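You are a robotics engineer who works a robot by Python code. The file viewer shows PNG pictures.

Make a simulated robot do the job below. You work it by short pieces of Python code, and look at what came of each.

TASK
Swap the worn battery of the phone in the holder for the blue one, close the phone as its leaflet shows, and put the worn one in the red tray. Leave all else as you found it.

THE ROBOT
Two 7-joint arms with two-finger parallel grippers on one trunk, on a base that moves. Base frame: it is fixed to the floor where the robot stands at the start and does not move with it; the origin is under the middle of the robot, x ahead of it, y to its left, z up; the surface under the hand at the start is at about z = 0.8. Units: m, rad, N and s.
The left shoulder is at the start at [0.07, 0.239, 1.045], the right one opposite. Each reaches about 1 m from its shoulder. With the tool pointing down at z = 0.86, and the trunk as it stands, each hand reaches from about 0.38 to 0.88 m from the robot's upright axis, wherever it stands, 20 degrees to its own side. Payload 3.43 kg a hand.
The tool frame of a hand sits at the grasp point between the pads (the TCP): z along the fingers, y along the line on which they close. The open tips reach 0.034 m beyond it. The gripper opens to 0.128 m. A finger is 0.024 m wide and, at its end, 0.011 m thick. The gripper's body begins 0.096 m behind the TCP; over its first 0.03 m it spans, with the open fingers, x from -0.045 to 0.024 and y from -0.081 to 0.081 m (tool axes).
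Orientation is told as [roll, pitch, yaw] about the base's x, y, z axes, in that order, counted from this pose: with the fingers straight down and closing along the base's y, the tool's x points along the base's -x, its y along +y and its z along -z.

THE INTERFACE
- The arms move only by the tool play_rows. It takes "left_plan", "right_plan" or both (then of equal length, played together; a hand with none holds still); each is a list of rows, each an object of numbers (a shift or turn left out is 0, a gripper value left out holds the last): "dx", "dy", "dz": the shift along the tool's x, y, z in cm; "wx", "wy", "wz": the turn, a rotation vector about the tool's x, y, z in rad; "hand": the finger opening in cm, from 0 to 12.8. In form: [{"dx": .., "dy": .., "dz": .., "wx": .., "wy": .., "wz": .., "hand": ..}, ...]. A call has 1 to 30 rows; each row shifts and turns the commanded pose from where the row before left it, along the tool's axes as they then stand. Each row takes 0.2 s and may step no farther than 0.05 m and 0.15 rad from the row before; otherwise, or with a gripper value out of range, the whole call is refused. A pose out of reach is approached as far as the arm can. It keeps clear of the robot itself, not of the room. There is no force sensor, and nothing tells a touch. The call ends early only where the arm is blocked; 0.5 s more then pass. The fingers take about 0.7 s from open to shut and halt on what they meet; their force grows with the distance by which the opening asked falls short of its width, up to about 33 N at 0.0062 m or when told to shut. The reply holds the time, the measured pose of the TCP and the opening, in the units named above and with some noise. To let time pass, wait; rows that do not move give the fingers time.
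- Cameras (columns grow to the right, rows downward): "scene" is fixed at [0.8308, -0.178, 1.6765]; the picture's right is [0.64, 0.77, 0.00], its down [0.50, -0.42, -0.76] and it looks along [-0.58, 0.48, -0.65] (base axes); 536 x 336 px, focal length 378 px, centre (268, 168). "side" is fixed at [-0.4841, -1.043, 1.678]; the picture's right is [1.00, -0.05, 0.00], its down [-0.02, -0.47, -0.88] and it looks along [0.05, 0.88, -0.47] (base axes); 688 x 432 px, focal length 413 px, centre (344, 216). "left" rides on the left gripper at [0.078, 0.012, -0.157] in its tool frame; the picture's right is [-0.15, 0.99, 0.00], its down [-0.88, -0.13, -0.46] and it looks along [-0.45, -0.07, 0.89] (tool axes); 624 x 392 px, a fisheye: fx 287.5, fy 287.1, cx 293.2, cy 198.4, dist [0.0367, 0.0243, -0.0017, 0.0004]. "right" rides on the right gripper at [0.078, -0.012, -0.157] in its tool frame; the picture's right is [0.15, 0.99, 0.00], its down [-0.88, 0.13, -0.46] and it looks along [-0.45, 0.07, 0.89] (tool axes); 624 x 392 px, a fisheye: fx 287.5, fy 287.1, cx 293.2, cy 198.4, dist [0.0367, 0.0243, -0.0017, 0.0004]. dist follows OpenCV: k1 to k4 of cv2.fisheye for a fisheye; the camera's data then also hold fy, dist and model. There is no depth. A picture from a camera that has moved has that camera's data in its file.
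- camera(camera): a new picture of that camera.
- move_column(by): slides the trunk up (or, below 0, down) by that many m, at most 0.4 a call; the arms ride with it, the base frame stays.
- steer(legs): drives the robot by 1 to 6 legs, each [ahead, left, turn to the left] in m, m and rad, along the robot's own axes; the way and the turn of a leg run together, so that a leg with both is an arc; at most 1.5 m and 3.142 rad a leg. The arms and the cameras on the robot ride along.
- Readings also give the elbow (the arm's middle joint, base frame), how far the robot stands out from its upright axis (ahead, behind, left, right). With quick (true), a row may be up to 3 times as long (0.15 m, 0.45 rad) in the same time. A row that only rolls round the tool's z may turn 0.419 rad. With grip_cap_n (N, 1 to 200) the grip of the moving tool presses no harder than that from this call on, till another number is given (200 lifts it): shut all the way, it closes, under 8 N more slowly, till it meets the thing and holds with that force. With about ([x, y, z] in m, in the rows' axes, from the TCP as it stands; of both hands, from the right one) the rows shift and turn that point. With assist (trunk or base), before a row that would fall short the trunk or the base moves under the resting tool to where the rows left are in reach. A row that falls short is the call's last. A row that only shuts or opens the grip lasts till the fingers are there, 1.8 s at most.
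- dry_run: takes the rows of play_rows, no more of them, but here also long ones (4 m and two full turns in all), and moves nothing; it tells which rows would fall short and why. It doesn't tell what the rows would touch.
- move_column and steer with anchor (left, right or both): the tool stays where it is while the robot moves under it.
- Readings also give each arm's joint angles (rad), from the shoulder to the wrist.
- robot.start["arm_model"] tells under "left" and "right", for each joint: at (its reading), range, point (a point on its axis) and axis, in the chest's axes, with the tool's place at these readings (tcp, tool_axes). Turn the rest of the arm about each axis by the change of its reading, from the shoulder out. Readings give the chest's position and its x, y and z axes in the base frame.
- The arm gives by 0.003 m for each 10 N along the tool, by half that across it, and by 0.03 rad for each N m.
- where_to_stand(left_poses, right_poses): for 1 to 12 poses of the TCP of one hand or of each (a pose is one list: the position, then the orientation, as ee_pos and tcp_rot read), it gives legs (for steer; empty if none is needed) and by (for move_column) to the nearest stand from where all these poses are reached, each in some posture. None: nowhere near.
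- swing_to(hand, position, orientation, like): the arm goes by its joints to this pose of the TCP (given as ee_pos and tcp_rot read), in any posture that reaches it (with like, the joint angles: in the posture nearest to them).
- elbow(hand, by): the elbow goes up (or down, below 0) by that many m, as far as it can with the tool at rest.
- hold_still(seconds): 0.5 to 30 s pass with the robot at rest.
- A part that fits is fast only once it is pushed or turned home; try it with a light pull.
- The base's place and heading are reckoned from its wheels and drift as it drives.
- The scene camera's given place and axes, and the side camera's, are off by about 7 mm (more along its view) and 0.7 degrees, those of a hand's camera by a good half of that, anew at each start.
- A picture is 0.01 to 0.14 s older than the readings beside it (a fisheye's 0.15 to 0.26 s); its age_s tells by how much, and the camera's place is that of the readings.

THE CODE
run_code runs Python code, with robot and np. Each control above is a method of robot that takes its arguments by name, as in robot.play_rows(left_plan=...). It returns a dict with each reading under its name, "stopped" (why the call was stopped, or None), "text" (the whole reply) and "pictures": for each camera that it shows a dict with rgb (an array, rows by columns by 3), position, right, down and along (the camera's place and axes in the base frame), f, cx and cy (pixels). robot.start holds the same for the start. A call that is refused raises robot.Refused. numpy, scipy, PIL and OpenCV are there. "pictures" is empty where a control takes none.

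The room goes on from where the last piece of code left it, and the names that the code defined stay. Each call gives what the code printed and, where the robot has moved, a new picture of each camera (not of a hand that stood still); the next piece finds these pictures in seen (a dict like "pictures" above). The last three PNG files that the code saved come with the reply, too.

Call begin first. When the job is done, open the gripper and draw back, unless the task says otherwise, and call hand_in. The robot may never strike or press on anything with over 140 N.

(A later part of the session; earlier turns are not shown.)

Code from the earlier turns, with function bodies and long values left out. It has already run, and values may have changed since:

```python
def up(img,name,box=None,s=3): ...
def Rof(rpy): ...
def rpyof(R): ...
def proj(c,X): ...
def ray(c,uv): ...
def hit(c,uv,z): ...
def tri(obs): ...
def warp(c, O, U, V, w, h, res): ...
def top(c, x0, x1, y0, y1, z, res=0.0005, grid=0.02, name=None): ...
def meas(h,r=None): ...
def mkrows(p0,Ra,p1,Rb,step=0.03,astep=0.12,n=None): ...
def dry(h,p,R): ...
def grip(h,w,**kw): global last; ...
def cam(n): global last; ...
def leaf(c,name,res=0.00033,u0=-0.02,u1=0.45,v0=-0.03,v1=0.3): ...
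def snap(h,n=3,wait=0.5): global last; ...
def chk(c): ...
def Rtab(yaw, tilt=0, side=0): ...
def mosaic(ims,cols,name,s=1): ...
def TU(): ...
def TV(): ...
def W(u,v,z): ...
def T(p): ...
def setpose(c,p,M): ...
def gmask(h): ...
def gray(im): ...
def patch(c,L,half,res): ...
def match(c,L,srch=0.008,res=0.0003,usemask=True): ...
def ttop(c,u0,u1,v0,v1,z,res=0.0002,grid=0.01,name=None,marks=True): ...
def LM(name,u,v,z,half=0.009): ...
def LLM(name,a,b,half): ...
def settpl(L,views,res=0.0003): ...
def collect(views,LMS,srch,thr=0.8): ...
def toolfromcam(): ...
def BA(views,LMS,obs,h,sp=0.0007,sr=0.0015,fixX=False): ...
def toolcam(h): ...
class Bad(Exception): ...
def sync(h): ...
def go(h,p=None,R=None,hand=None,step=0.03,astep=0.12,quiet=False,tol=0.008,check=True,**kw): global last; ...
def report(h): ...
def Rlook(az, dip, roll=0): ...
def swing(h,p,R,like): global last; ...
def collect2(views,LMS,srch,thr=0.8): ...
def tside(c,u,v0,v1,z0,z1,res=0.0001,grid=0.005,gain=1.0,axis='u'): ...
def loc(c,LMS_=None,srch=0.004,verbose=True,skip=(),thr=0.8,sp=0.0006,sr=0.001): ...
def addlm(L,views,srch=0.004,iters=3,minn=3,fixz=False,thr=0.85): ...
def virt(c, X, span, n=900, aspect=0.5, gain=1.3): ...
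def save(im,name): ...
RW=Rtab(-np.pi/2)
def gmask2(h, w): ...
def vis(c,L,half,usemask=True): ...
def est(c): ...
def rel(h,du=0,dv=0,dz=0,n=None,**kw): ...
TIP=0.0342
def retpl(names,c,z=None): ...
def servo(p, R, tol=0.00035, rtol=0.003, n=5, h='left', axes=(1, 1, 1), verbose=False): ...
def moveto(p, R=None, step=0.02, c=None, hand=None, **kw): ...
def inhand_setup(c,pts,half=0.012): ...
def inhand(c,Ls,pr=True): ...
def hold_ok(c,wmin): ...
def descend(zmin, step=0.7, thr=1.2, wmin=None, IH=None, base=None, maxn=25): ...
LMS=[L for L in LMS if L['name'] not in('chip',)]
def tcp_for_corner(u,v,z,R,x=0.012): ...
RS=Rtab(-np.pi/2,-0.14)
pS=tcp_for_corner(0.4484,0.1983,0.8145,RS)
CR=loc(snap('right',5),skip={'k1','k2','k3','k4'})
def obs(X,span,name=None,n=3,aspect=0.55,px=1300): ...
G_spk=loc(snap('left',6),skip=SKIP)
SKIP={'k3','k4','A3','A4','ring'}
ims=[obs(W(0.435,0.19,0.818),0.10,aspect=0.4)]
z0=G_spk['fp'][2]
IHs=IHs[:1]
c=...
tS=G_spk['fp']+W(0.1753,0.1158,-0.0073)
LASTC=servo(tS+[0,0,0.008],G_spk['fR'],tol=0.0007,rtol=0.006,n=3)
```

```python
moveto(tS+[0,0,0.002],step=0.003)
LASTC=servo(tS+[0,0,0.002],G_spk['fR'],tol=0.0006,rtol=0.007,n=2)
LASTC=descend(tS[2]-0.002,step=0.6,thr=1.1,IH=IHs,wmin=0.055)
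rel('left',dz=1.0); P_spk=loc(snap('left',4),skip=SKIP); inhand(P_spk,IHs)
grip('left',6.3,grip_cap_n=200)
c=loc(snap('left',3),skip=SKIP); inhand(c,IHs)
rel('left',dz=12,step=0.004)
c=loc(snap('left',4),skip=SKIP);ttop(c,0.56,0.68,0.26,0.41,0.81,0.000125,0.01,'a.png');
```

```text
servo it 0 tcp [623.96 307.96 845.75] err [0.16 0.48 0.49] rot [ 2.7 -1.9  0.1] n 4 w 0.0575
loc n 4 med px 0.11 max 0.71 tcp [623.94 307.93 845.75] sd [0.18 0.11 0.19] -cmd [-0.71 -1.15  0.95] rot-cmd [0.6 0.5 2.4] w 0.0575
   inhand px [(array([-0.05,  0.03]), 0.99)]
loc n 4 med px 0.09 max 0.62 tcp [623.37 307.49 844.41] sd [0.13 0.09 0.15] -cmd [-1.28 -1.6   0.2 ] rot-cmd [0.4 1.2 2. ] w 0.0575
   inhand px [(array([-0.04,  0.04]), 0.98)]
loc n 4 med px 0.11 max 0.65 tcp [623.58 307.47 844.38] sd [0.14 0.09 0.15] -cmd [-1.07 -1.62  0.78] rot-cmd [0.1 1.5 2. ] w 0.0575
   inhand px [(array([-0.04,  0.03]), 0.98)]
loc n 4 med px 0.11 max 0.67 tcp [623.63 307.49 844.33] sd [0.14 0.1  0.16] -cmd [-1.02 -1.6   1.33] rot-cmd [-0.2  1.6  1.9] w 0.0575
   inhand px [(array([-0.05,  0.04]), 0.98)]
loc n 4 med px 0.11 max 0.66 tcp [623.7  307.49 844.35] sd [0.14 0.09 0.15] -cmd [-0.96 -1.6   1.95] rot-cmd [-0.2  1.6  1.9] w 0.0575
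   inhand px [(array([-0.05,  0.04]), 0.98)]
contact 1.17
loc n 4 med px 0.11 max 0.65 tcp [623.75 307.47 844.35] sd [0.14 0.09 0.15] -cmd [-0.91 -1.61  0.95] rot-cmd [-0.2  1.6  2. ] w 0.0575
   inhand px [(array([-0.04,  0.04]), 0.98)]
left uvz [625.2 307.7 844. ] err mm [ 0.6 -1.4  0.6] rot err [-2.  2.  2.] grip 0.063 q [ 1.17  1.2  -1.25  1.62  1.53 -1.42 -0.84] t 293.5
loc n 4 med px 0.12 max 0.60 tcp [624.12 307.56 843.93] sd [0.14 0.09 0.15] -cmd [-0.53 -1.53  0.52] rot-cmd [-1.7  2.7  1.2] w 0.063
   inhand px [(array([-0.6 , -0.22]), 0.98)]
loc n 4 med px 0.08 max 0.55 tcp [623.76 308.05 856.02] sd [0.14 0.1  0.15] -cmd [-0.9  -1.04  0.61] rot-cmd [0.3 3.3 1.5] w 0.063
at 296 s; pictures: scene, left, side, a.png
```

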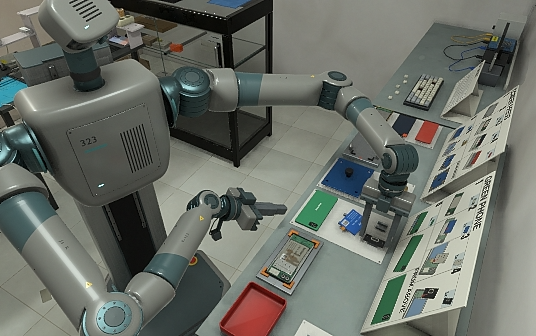

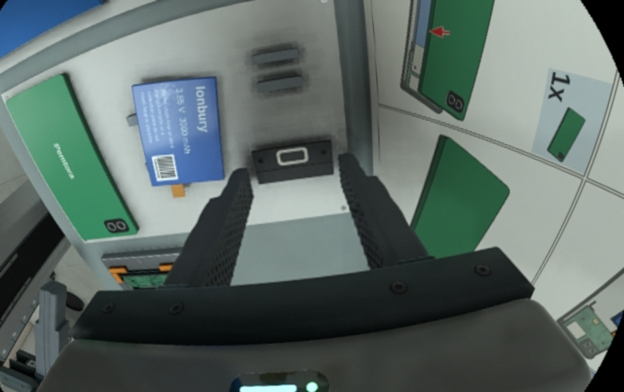

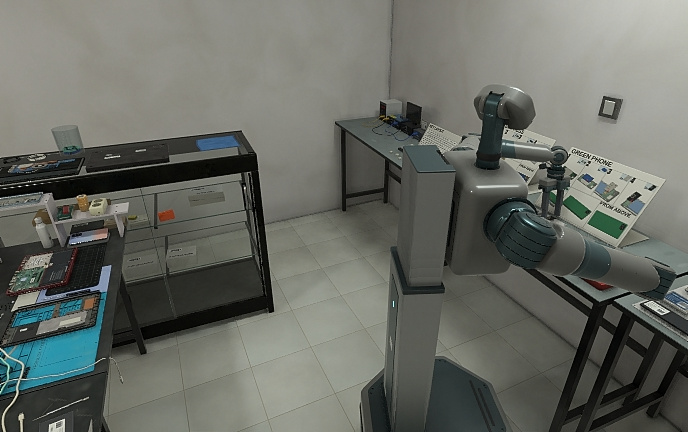

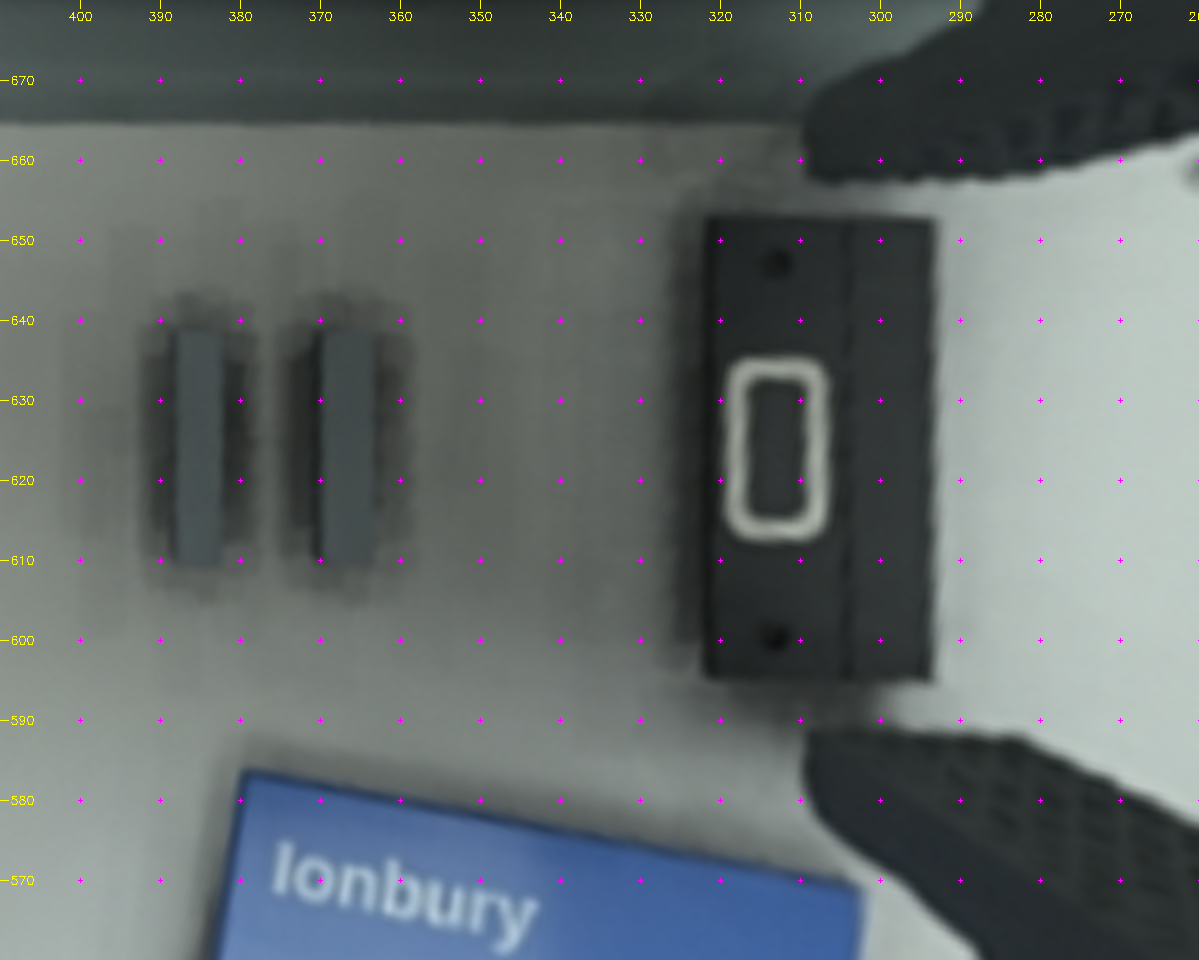

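```python
rel('left',dz=25)
go('left',W(0.52,0.20,0.89),RW,quiet=True)
go('left',W(0.449,0.135,0.868),RW,hand=12.8,quiet=True)
V_nospk=loc(snap('left',6),skip=SKIP|{'k1','k2'}); print(V_nospk['ob'])
ttop(V_nospk,0.405,0.492,0.13,0.22,0.816,0.0001,0.01,'b.png')
go('right',W(0.345,0.125,0.874),Rlook(1.05,0.5))
pH=W(0.4481,0.0885,0.8150+TIP)
go('left',pH+[0,0,0.012],RW,hand=6.3,quiet=True)
c=loc(snap('left',5),skip=SKIP|{'k1','k2'}); print(c['ob']); retpl(('k3','k4'),c,0.8142); SKIP={'k1','k2','A3','A4','ring'}
LASTC=servo(pH+[0,0,0.004],RW,rtol=0.005,n=3); print(LASTC['ob'])
CR=loc(snap('right',5),skip={'k1','k2','k3','k4','ring','A3'}); obs(W(0.435,0.09,0.818),0.10,'a.png');
```

```text
loc n 5 med px 0.09 max 0.52 tcp [449.43 132.95 870.68] sd [0.14 0.2  0.34] -cmd [ 0.43 -2.05  2.68] rot-cmd [-1.5  5.4  2. ] w 0.1279
[('g1', array([ 0.13, -0.07])), ('g2', array([-0.52, -0.22])), ('cm', array([-0.11,  0.01])), ('slit', array([0.07, 0.12])), ('bar', array([0.04, 0.04]))]
right uvz [345.1 126.4 874.5] err mm [0.1 1.4 0.5] rot err [-1. -3.  1.] grip 0.0 q [ 1.21  0.18 -1.8   2.2   0.23 -0.82  1.06] t 302.5
loc n 5 med px 0.05 max 0.34 tcp [447.82  85.03 862.32] sd [0.12 0.16 0.35] -cmd [-0.28 -3.47  1.12] rot-cmd [-2.9  4.   3.4] w 0.0626
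[('B1', array([-0.06,  0.18])), ('g2', array([ 0.02, -0.12])), ('g8', array([-0.04, -0.34])), ('cm', array([0.  , 0.05])), ('bar', array([0.01, 0.07]))]
servo it 3 tcp [447.52  89.2  852.86] err [-0.58  0.7  -0.34] rot [ 1.3 -2.1 -5.1] n 4 w 0.0626
[('B1', array([0.01, 0.25])), ('g2', array([-0.04, -0.17])), ('g8', array([-0.02, -0.18])), ('bar', array([-0.01,  0.09]))]
loc n 7 med px 0.10 max 0.47 tcp [343.98 122.98 875.46] sd [0.51 0.51 0.46] -cmd [-1.02 -2.02  1.46] rot-cmd [-2.1 -3.   0.6] w 0.0
at 309 s; pictures: scene, right, left, side, b.png, a.png
```

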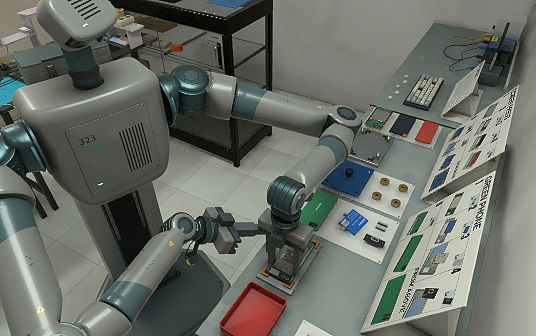

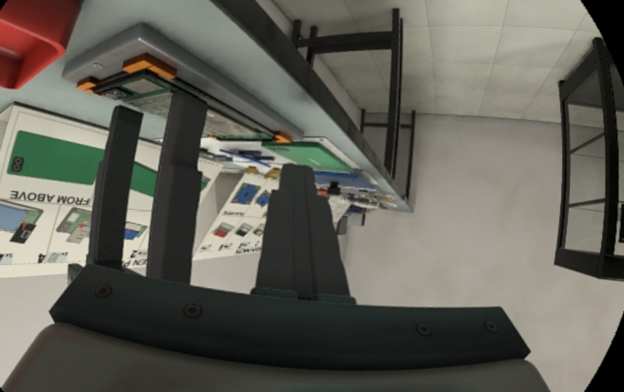

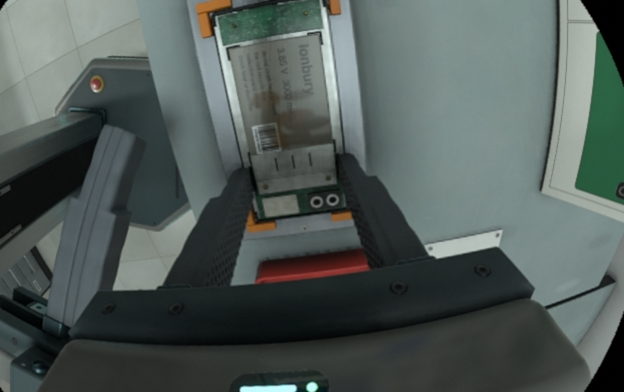

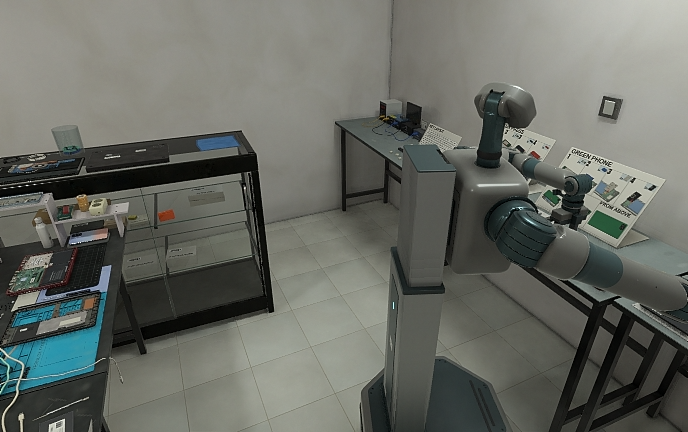

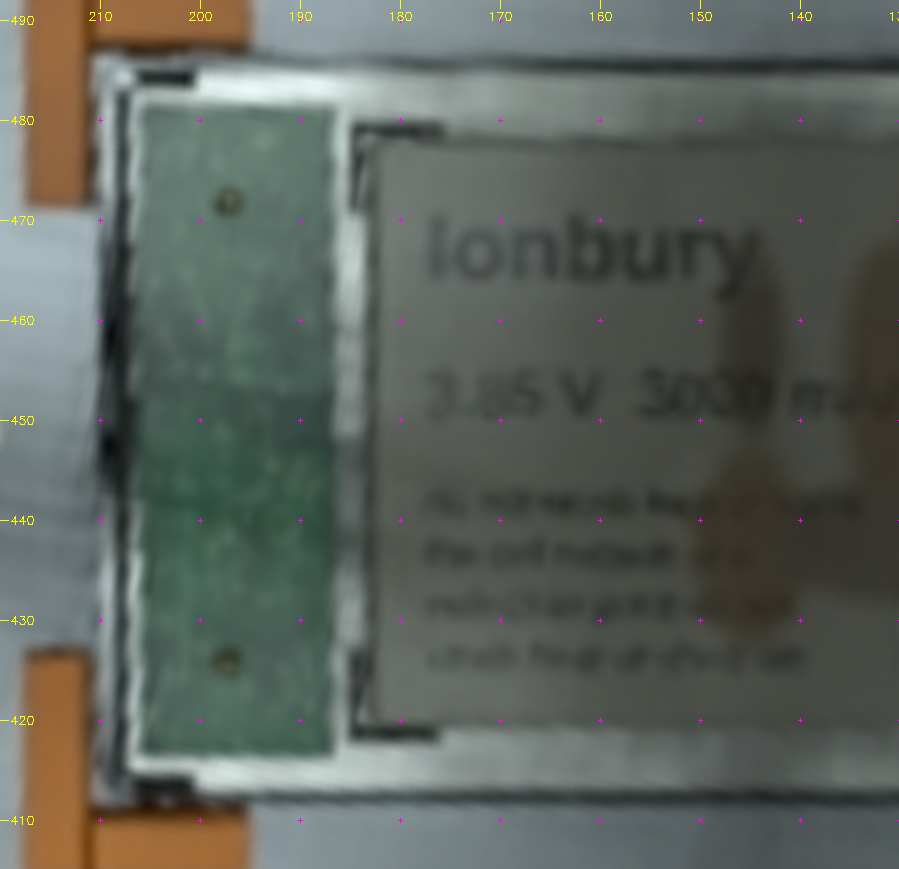

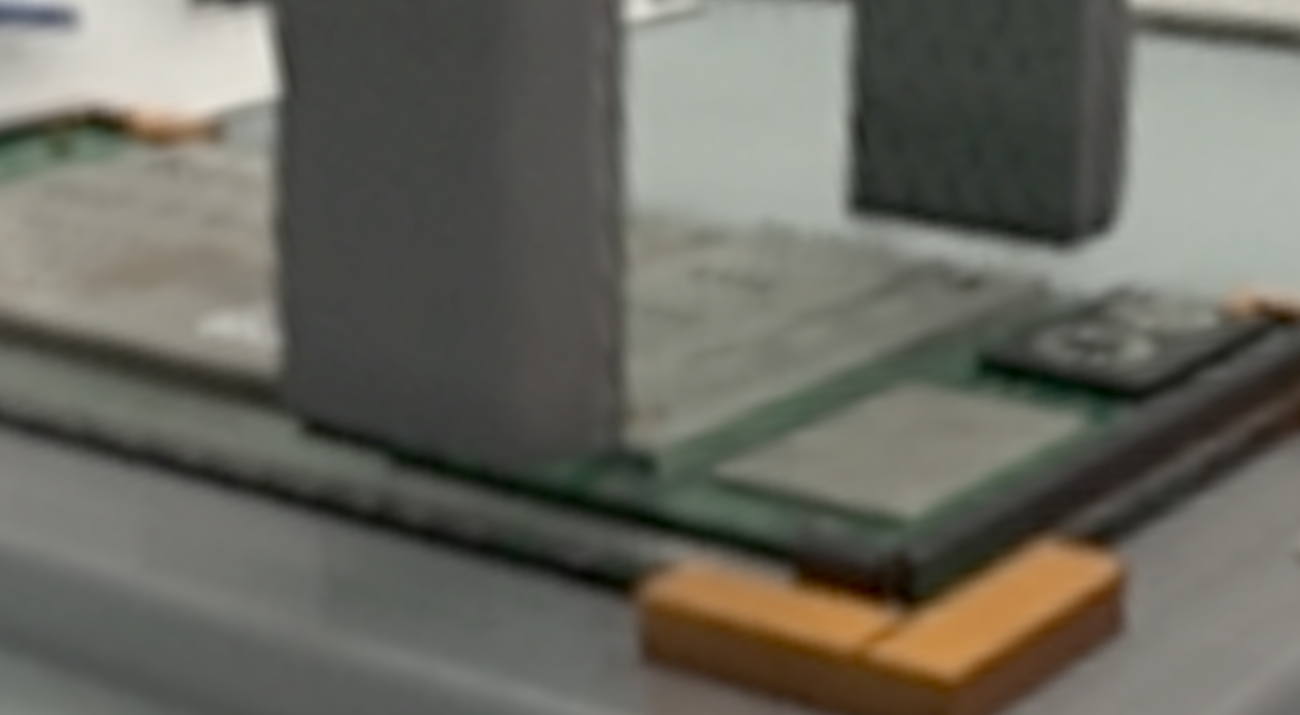

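```python
def addfix(name,c,u,v,z,half,sg=0.25,minc=0.5):
    global LMS
    L=LM(name,u,v,z,half); L['tpl']=gray(patch(c,L,half,0.0003)); L['sg']=sg; L['minc']=minc
    LMS=[x for x in LMS if x['name']!=name]+[L]; return L
c=loc(snap('left',6),skip=SKIP,thr=0.7); print(c['ob'])
addfix('lensA',c,0.461,0.0655,0.8172,0.0062); addfix('chipc',c,0.4445,0.060,0.8165,0.005); addfix('chipd',c,0.4235,0.060,0.8165,0.0045)
addfix('sb1',c,0.4195,0.1865,0.8142,0.005); addfix('sb2',c,0.478,0.1865,0.8142,0.005)
LASTC=loc(snap('left',2),skip=SKIP); print(LASTC['ob'])
moveto(pH+[0,0,0.0012],RW,step=0.002)
LASTC=servo(pH+[0,0,0.0012],RW,rtol=0.004,n=3,tol=0.0005)
LASTC=descend(pH[2]-0.0012,step=0.5,thr=1.1)
print('tip',np.round(T(LASTC['fp']+LASTC['fR']@[0,0,TIP])*1000,2))
obs(W(0.435,0.09,0.818),0.10,'a.png');
```

```text
loc n 5 med px 0.08 max 0.62 tcp [447.6   89.08 852.98] sd [0.12 0.17 0.4 ] -cmd [-0.12 -2.36  0.18] rot-cmd [ 1.1 -0.3 -2. ] w 0.0626
[('B1', array([-0.04,  0.22])), ('g2', array([-0.04, -0.21])), ('g8', array([ 0.  , -0.23])), ('slit', array([0.08, 0.62])), ('bar', array([-0.06, -0.08]))]
loc n 9 med px 0.04 max 0.23 tcp [447.59  89.09 852.96] sd [0.09 0.09 0.2 ] -cmd [-0.13 -2.34  0.16] rot-cmd [ 1.  -0.4 -2.1] w 0.0626
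[('B1', array([-0.03,  0.23])), ('g2', array([-0.05, -0.2 ])), ('g8', array([ 0.  , -0.22])), ('bar', array([-0.05, -0.03])), ('lensA', array([0.04, 0.06])), ('chipc', array([0.  , 0.08])), ('chipd', array([0.03, 0.05])), ('sb1', array([0.01, 0.01])), ('sb2', array([0.01, 0.04]))]
servo it 3 tcp [447.37  88.76 849.82] err [-0.73  0.26 -0.58] rot [-0.2  1.6 -4.7] n 8 w 0.0626
loc n 8 med px 0.05 max 0.23 tcp [447.46  88.82 849.86] sd [0.08 0.09 0.2 ] -cmd [-0.12 -2.42  0.75] rot-cmd [3.2 3.2 2.6] w 0.0626
loc n 9 med px 0.07 max 0.18 tcp [447.74  88.78 848.92] sd [0.07 0.09 0.18] -cmd [ 0.16 -2.47  0.31] rot-cmd [3.7 2.3 2.6] w 0.0626
loc n 9 med px 0.06 max 0.20 tcp [447.74  88.78 848.93] sd [0.07 0.09 0.18] -cmd [ 0.16 -2.46  0.82] rot-cmd [3.7 2.2 2.6] w 0.0626
loc n 9 med px 0.07 max 0.19 tcp [447.73  88.78 848.93] sd [0.07 0.09 0.18] -cmd [ 0.15 -2.47  1.32] rot-cmd [3.7 2.2 2.6] w 0.0626
loc n 9 med px 0.05 max 0.19 tcp [447.56  88.62 848.91] sd [0.07 0.09 0.18] -cmd [-0.02 -2.62  1.8 ] rot-cmd [3.9 1.7 3.1] w 0.0626
loc n 9 med px 0.05 max 0.22 tcp [447.56  88.62 848.88] sd [0.07 0.09 0.18] -cmd [-0.02 -2.62  2.27] rot-cmd [3.8 2.  3. ] w 0.0626
contact 1.52
tip [447.55  88.64 814.68]
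at 319 s; pictures: scene, left, side, a.png
```

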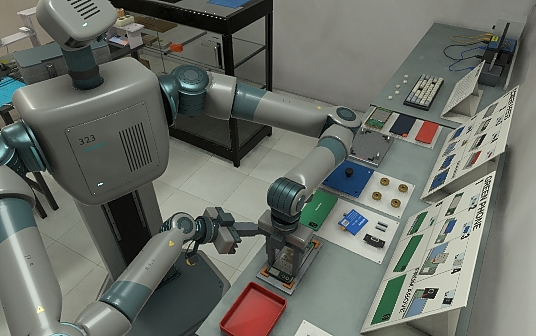

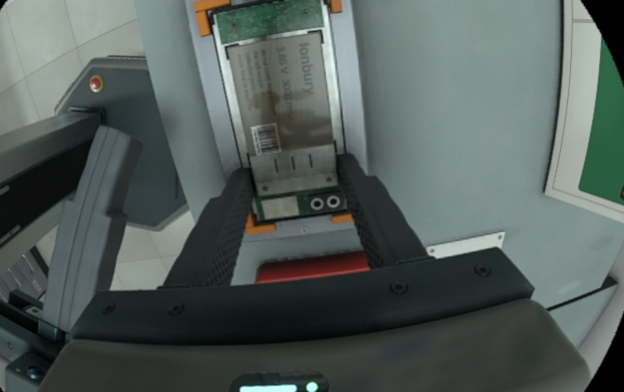

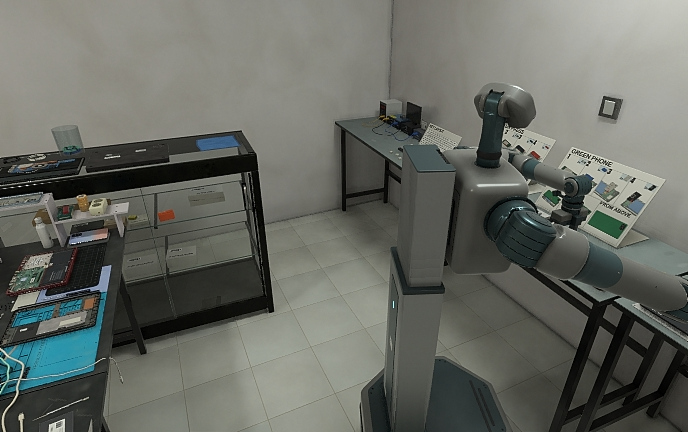

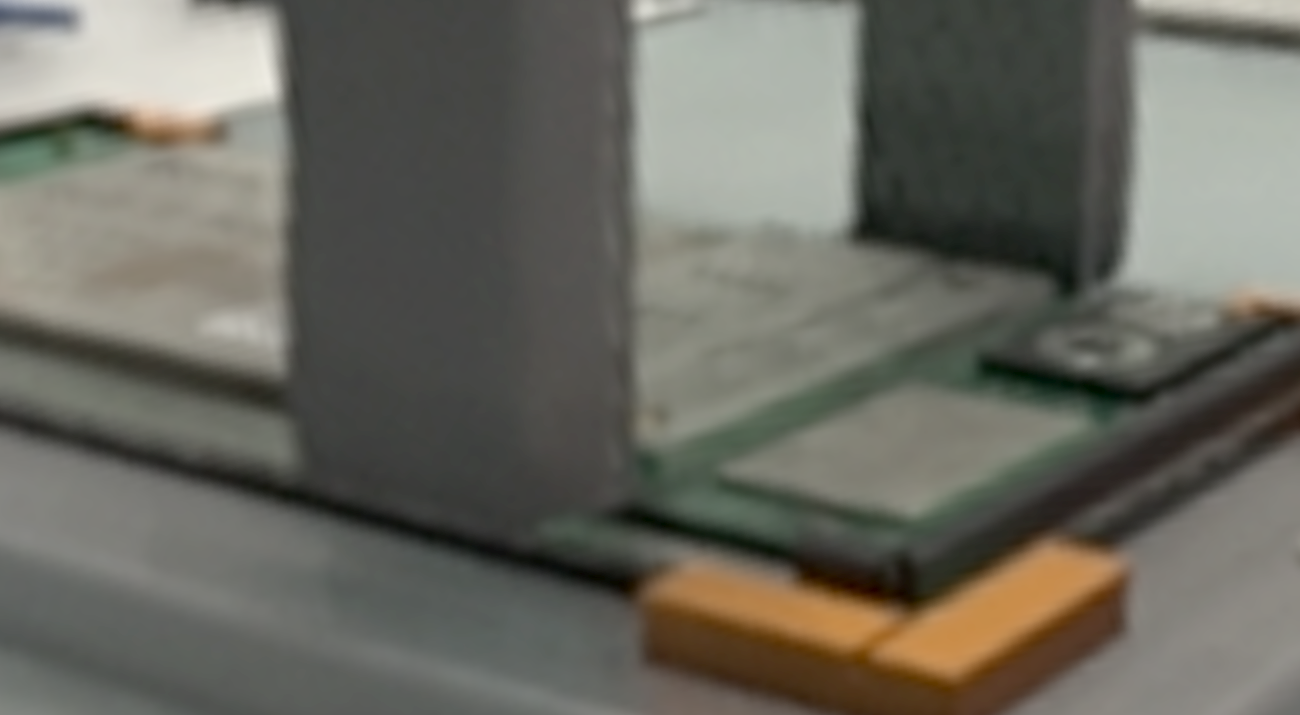

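```python
rel('left',du=0.7,dz=1.6)
c=loc(snap('left',2),skip=SKIP)
grip('left',0,grip_cap_n=15)
G_sh=loc(snap('left',6),skip=SKIP)
IHh=inhand_setup(G_sh,[W(0.4365,0.0995,0.8174),W(0.4605,0.0995,0.8174)],0.0065)
SKIP={'k1','k2','A3','A4','ring','slit'}
ims=[obs(W(0.435,0.09,0.818),0.10,aspect=0.4)]
z0=G_sh['fp'][2]
if G_sh['w']>0.055:
  for i in range(8):
    rel('left',dz=0.9)
    c=loc(snap('left',2),skip=SKIP); inhand(c,IHh)
    if c['w']<0.055 or c['fp'][2]-z0>0.003: break
ims.append(obs(W(0.435,0.09,0.818),0.10,aspect=0.4)); mosaic(ims,1,'a.png')
ttop(G_sh,0.405,0.492,0.05,0.14,0.8174,0.0001,0.01,'b.png');
```

```text
loc n 9 med px 0.05 max 0.23 tcp [447.86  88.53 848.95] sd [0.07 0.09 0.18] -cmd [-0.42 -2.71  0.74] rot-cmd [3.6 2.7 2.6] w 0.0626
left uvz [449.6  89.6 849.5] err mm [ 1.3 -1.6  1.3] rot err [-5.  5.  2.] grip 0.0578 q [ 1.2   0.86 -1.35  2.18  1.33 -1.65  0.04] t 321.2
loc n 8 med px 0.05 max 0.21 tcp [448.3   88.68 848.93] sd [0.08 0.09 0.19] -cmd [ 0.02 -2.56  0.72] rot-cmd [-3.7  2.5  4.2] w 0.0578
loc n 8 med px 0.05 max 0.23 tcp [448.75  88.79 849.16] sd [0.08 0.1  0.2 ] -cmd [ 0.47 -2.45  0.05] rot-cmd [-5.3  1.7  3.1] w 0.0578
   inhand px [(array([0.01, 0.03]), 0.99), (array([0.01, 0.16]), 1.0)]
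loc n 8 med px 0.06 max 0.27 tcp [448.73  88.76 849.85] sd [0.08 0.09 0.2 ] -cmd [ 0.45 -2.49 -0.16] rot-cmd [-5.3  1.4  3.1] w 0.0578
   inhand px [(array([0.02, 0.16]), 0.98), (array([0.01, 0.21]), 0.99)]
loc n 9 med px 0.05 max 0.33 tcp [448.17  88.24 850.94] sd [0.08 0.09 0.19] -cmd [-0.11 -3.    0.03] rot-cmd [-5.7  1.3  2.8] w 0.0578
   inhand px [(array([0.03, 0.17]), 0.98), (array([0.  , 0.15]), 1.0)]
loc n 9 med px 0.04 max 0.26 tcp [447.87  88.95 851.81] sd [0.08 0.09 0.19] -cmd [-0.4  -2.29 -0.  ] rot-cmd [-4.8  1.1  2.9] w 0.0578
   inhand px [(array([0.02, 0.12]), 0.98), (array([0.01, 0.17]), 0.99)]
loc n 9 med px 0.06 max 0.26 tcp [448.22  89.02 852.67] sd [0.08 0.09 0.2 ] -cmd [-0.06 -2.22 -0.04] rot-cmd [-5.9  1.   3. ] w 0.0578
   inhand px [(array([0.02, 0.11]), 0.98), (array([0.01, 0.17]), 0.99)]
at 326 s; pictures: scene, left, side, a.png, b.png
```

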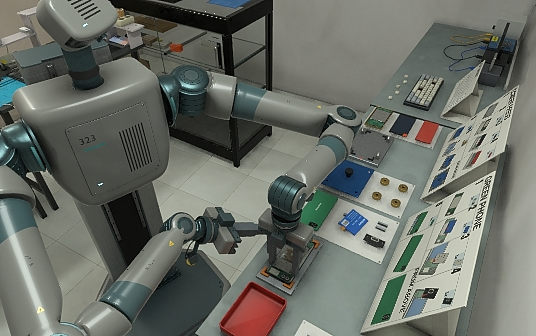

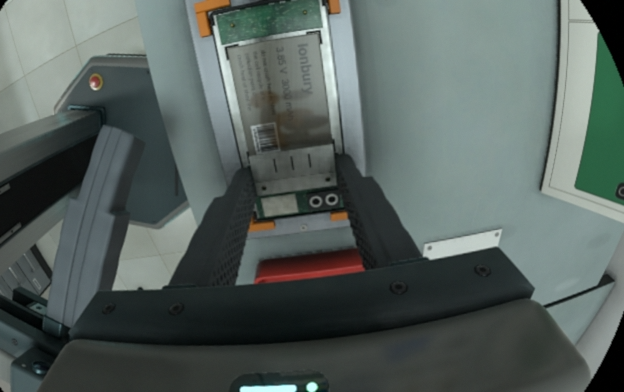

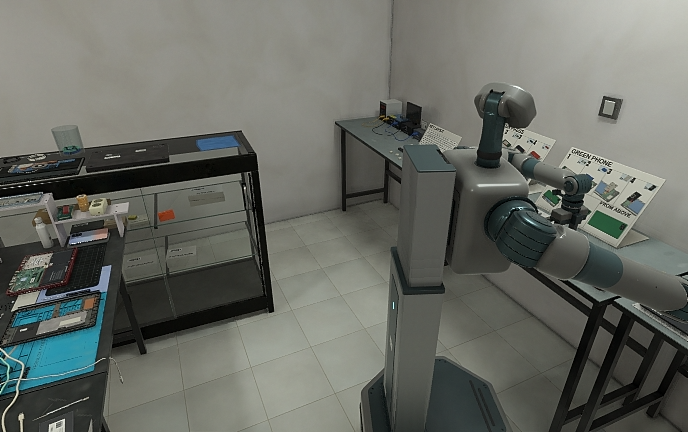

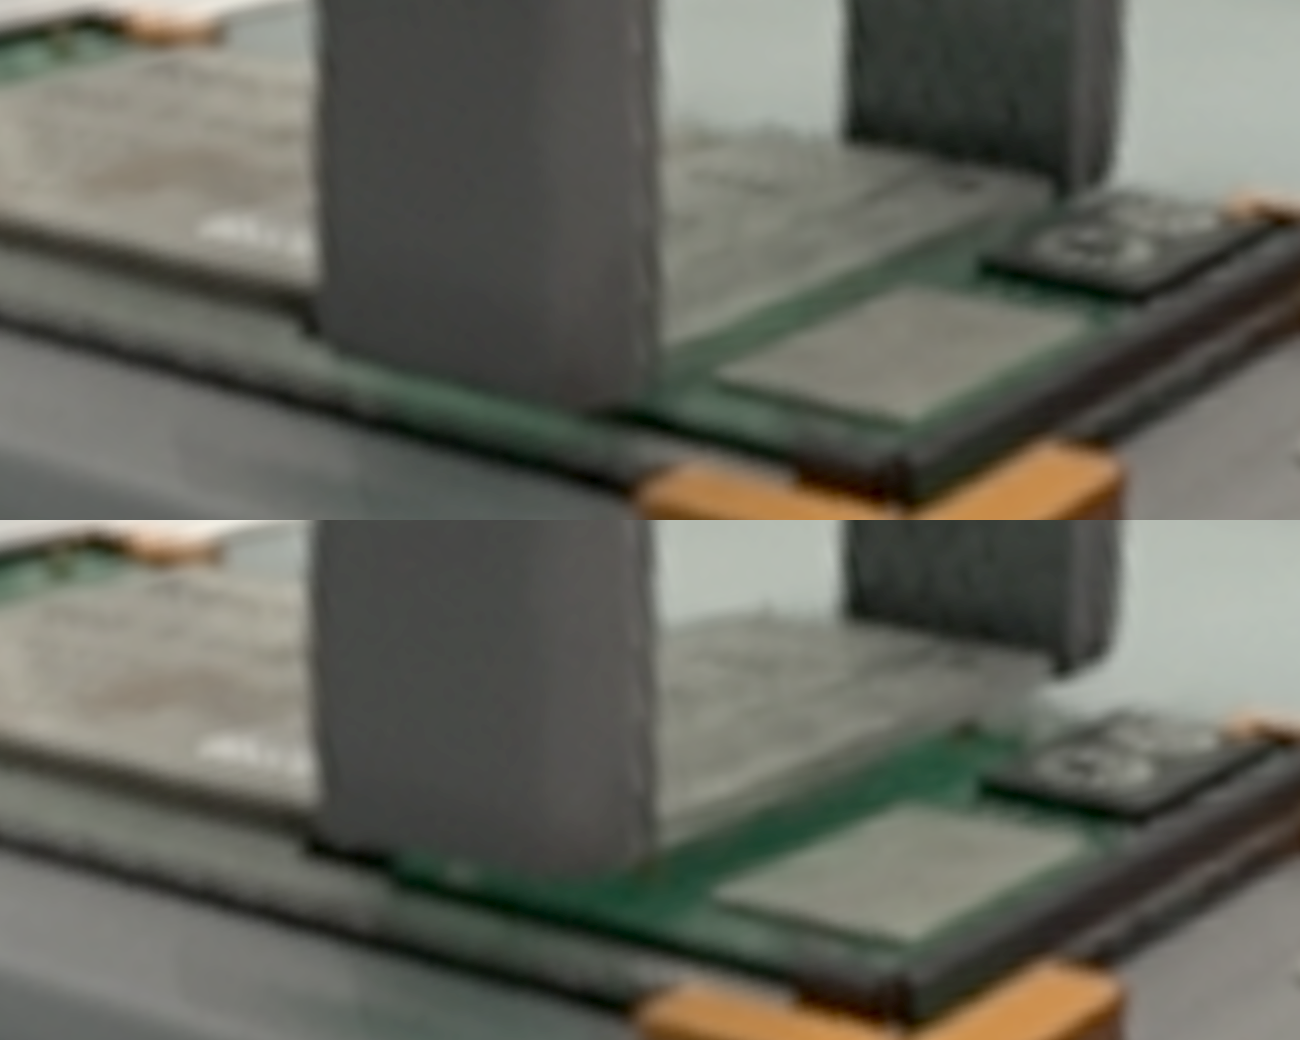

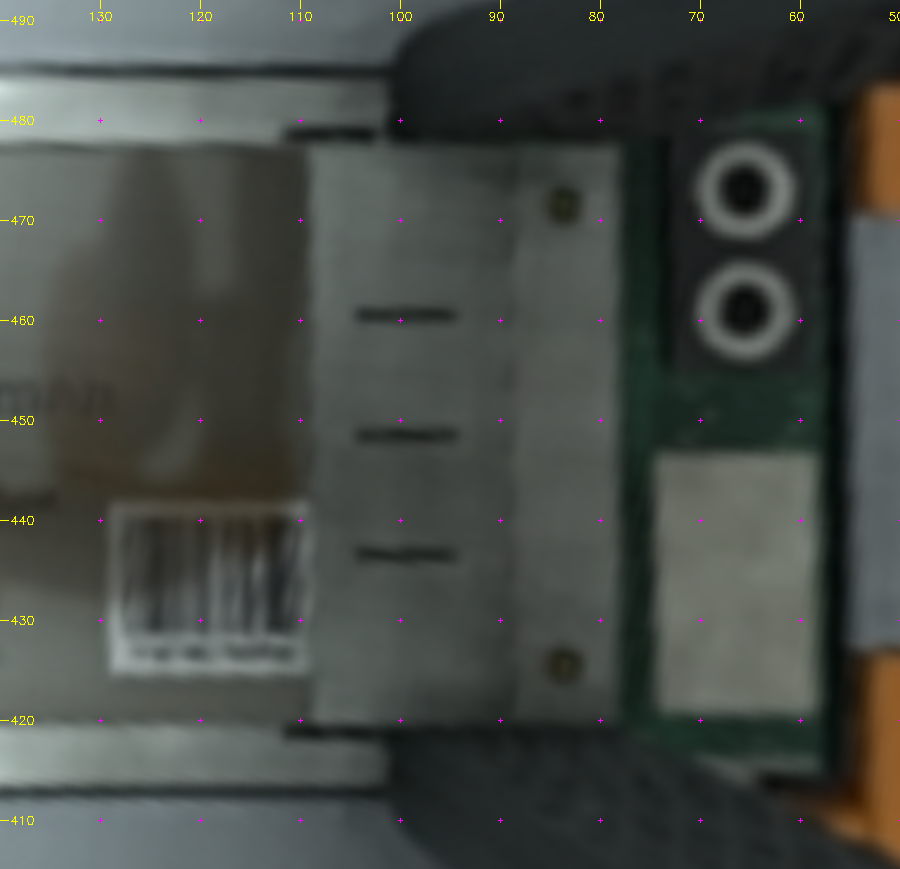

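```python
for d in [(0,0,10),(90,20,0),(85,100,0),(0,90,0),(0,72,0)]:
    rel('left',*d,step=0.008 if d[2]==0 else 0.003)
    c=loc(snap('left',2),skip=SKIP); inhand(c,IHh); hold_ok(c,0.055)
LASTC=c
tH=G_sh['fp']+W(0.1753,0.2824,-0.0063)
LASTC=servo(tH+[0,0,0.010],G_sh['fR'],tol=0.0007,rtol=0.006,n=3); print(LASTC['ob'])
ttop(LASTC,0.56,0.68,0.30,0.45,0.821,0.000125,0.01,'a.png');
```

```text
loc n 9 med px 0.07 max 0.31 tcp [448.11  88.85 863.03] sd [0.09 0.1  0.2 ] -cmd [-0.17 -2.39  0.32] rot-cmd [-5.5  1.3  2.9] w 0.0578
   inhand px [(array([0.03, 0.12]), 0.99), (array([0.  , 0.16]), 0.99)]
loc n 7 med px 0.13 max 0.47 tcp [537.13 109.75 863.7 ] sd [0.16 0.13 0.17] -cmd [-1.15 -1.49  0.99] rot-cmd [-0.5 -3.9  4. ] w 0.0578
   inhand px [(array([0.01, 0.07]), 0.96), (array([-0.03,  0.17]), 0.99)]
loc n 4 med px 0.08 max 0.37 tcp [623.62 210.19 862.82] sd [0.13 0.1  0.19] -cmd [ 0.34 -1.05  0.11] rot-cmd [-2.1 -3.   2.3] w 0.0578
   inhand px [(array([-0.22, -0.77]), 0.53), (array([-0.12, -0.67]), 0.85)]
loc n 4 med px 0.13 max 0.35 tcp [622.35 298.83 863.54] sd [0.15 0.09 0.19] -cmd [-0.93 -2.41  0.83] rot-cmd [-2.6 -2.2  1.9] w 0.0578
   inhand px [(array([-0.02, -0.12]), 0.29), (array([-0.12, -0.84]), 0.57)]
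loc n 4 med px 0.12 max 1.07 tcp [622.   372.44 861.38] sd [0.2  0.12 0.28] -cmd [-1.28 -0.8  -1.33] rot-cmd [-1.5 -2.1  2.4] w 0.0578
   inhand px [(array([ 0.02, -0.16]), 0.28), (array([-0.25, -0.92]), 0.64)]
servo it 1 tcp [623.35 371.11 852.82] err [-0.25  0.03  0.19] rot [-4.5  4.3 -1.2] n 4 w 0.0578
[('lc3', array([-0.16,  1.03])), ('g7', array([0.14, 0.05])), ('g15', array([-0.04, -0.11])), ('g16', array([ 0.03, -0.29]))]
at 344 s; pictures: scene, left, side, a.png
```

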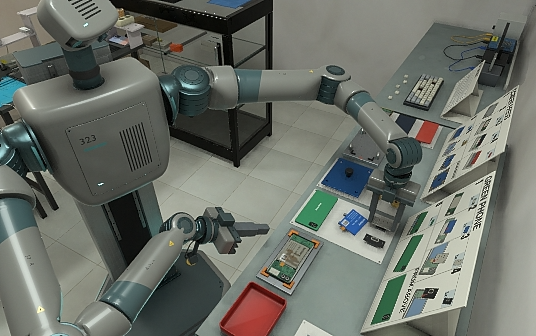

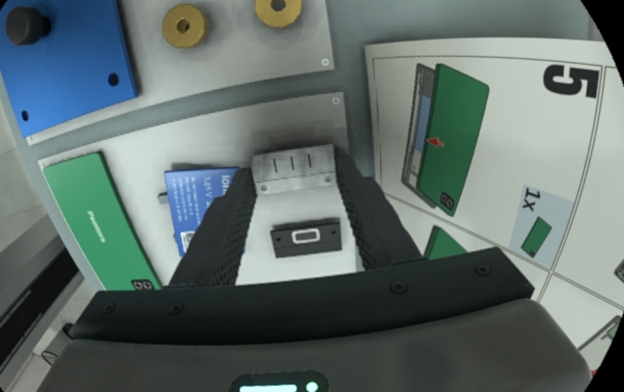

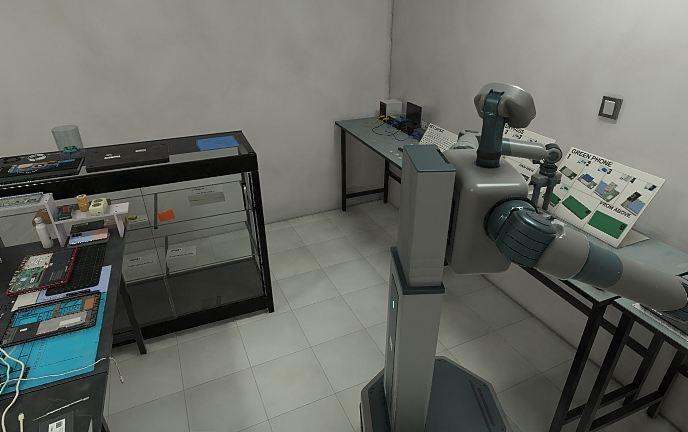

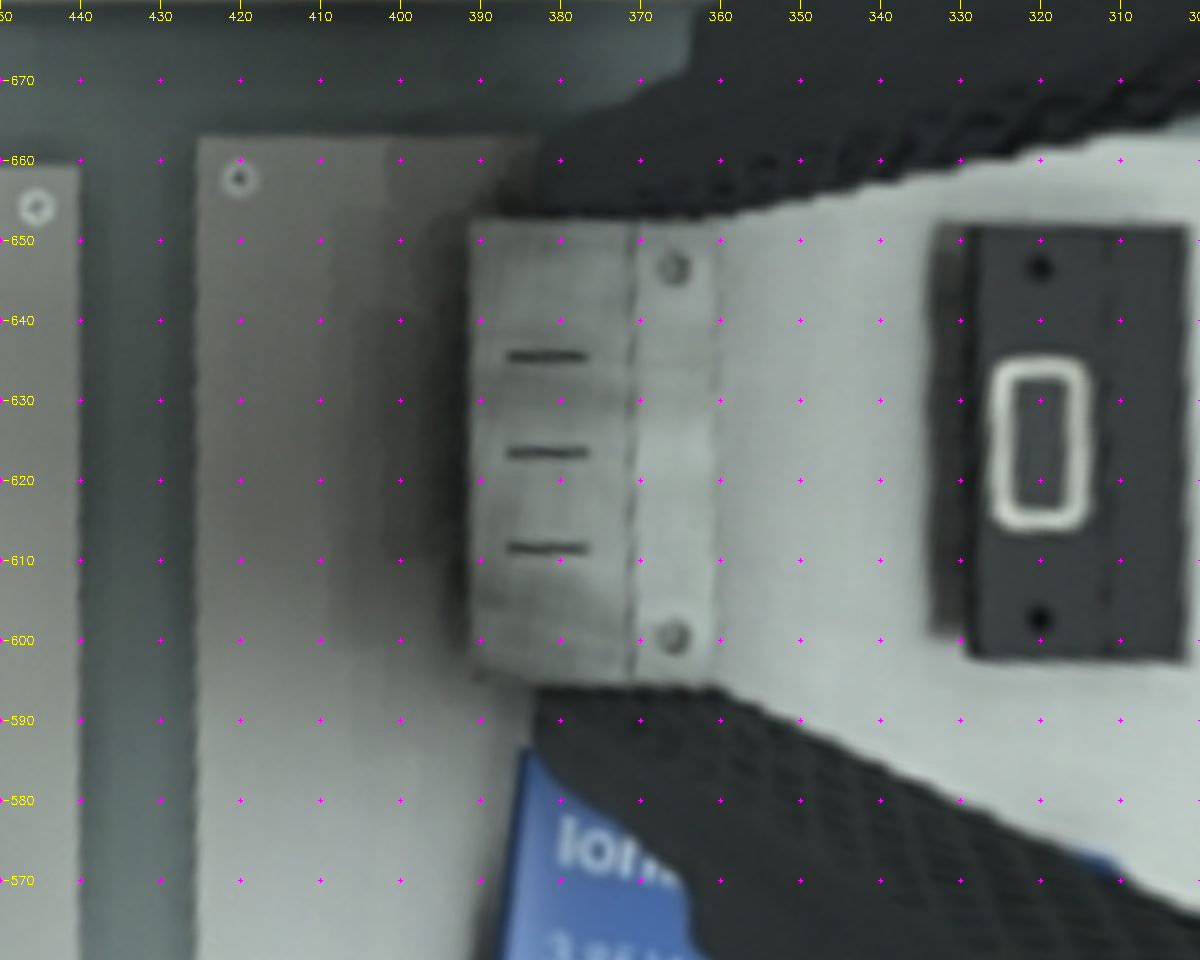

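```python
addfix('A2b',LASTC,0.6585,0.4185,0.802,0.007,minc=0.7); addfix('C1b',LASTC,0.655,0.4455,0.802,0.007,minc=0.7)
SKIP|={'lc3'}
moveto(tH+[0,0,0.002],step=0.003)
LASTC=servo(tH+[0,0,0.002],G_sh['fR'],tol=0.0006,rtol=0.007,n=2)
LASTC=descend(tH[2]-0.002,step=0.6,thr=1.1,wmin=0.055)
rel('left',dz=1.0); P_sh=loc(snap('left',4),skip=SKIP)
grip('left',6.3,grip_cap_n=200)
rel('left',dz=12,step=0.004)
c=loc(snap('left',4),skip=SKIP);ttop(c,0.56,0.68,0.30,0.45,0.811,0.000125,0.01,'a.png');
```

```text
servo it 1 tcp [623.15 371.34 844.06] err [-0.45  0.26 -0.57] rot [ 7.5  2.7 -1.1] n 5 w 0.0578
loc n 5 med px 0.07 max 0.21 tcp [623.22 371.31 844.07] sd [0.13 0.09 0.19] -cmd [-0.75 -1.27 -0.79] rot-cmd [1.2 4.  0.1] w 0.0578
loc n 5 med px 0.07 max 0.21 tcp [623.22 371.32 844.08] sd [0.13 0.09 0.19] -cmd [-0.74 -1.26 -0.18] rot-cmd [1.2 3.9 0.1] w 0.0578
loc n 5 med px 0.09 max 0.23 tcp [623.55 371.36 843.56] sd [0.13 0.09 0.18] -cmd [-0.41 -1.23 -0.1 ] rot-cmd [1.1 4.  0.2] w 0.0578
loc n 5 med px 0.05 max 0.21 tcp [623.08 370.75 843.04] sd [0.13 0.1  0.17] -cmd [-0.89 -1.84 -0.03] rot-cmd [2.  4.3 0.1] w 0.0578
loc n 5 med px 0.09 max 0.25 tcp [623.17 370.92 842.86] sd [0.14 0.1  0.18] -cmd [-0.79 -1.67  0.39] rot-cmd [2.  4.4 0.2] w 0.0578
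loc n 5 med px 0.08 max 0.21 tcp [623.19 370.89 842.88] sd [0.13 0.1  0.18] -cmd [-0.77 -1.69  1.01] rot-cmd [2.  4.4 0.1] w 0.0578
contact 1.19
loc n 5 med px 0.09 max 0.20 tcp [623.23 370.84 842.86] sd [0.13 0.1  0.18] -cmd [-0.73 -1.74 -0.  ] rot-cmd [2.  4.3 0.1] w 0.0578
left uvz [624.6 369.5 842.8] err mm [ 0.7 -3.1 -0.1] rot err [-0.  4. -1.] grip 0.0627 q [ 1.18  1.24 -1.28  1.6   1.44 -1.49 -0.9 ] t 352.7
loc n 5 med px 0.09 max 0.21 tcp [624.52 369.95 854.7 ] sd [0.14 0.1  0.2 ] -cmd [ 0.55 -2.64 -0.16] rot-cmd [ 0.1  4.7 -0.2] w 0.0627
at 354 s; pictures: scene, left, side, a.png
```

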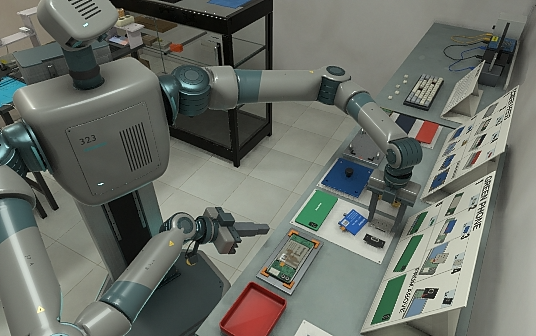

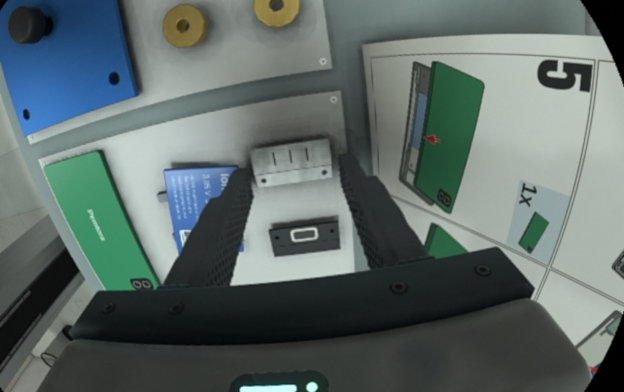

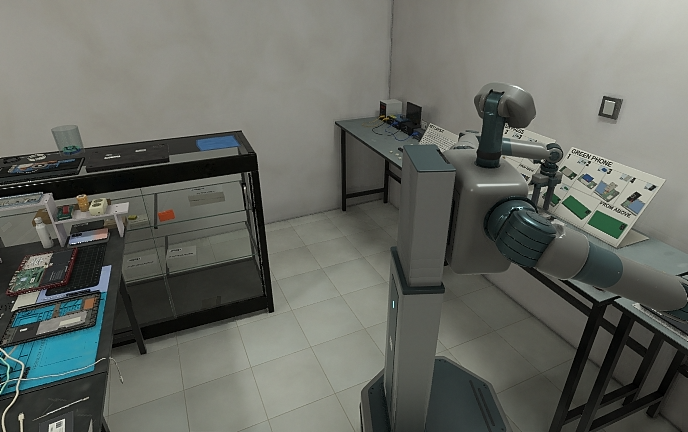

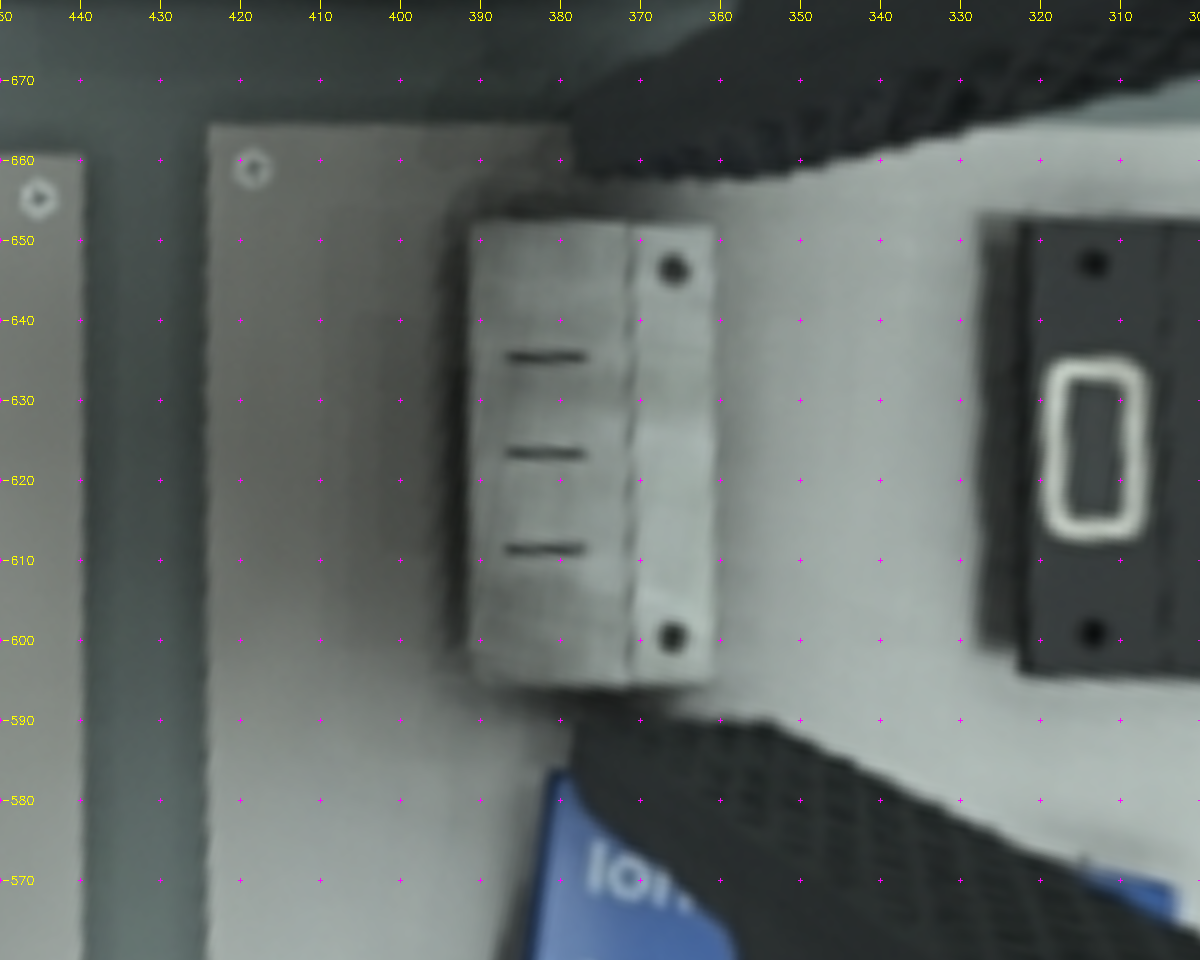

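```python
rel('left',dz=25)
BV=[]
go('left',W(0.545,0.30,0.885),RW,hand=12.8,quiet=True); BV.append(loc(snap('left',5),skip=SKIP))
go('left',W(0.449,0.085,0.862),RW,quiet=True); V_worn=loc(snap('left',6),skip=SKIP); print(V_worn['ob'])
ttop(V_worn,0.405,0.492,0.055,0.195,0.8163,0.0001,0.01,'a.png')
obs(W(0.435,0.105,0.816),0.08,'b.png',n=6);
```

```text
loc n 3 med px 0.05 max 0.17 tcp [543.   297.68 885.49] sd [0.17 0.13 0.25] -cmd [-2.   -2.32  0.49] rot-cmd [0.7 1.5 4.5] w 0.1284
loc n 9 med px 0.06 max 0.19 tcp [447.19  81.97 861.31] sd [0.08 0.1  0.2 ] -cmd [-1.81 -3.03 -0.69] rot-cmd [0.2 1.7 4.9] w 0.1284
[('g2', array([0.19, 0.01])), ('g8', array([-0.17, -0.19])), ('cm', array([-0.09,  0.  ])), ('bar', array([-0.03,  0.02])), ('lensA', array([0.  , 0.06])), ('chipc', array([ 0.13, -0.  ])), ('chipd', array([ 0.07, -0.05])), ('sb1', array([0.04, 0.09])), ('sb2', array([-0.01,  0.06]))]
at 359 s; pictures: scene, left, side, a.png, b.png
```

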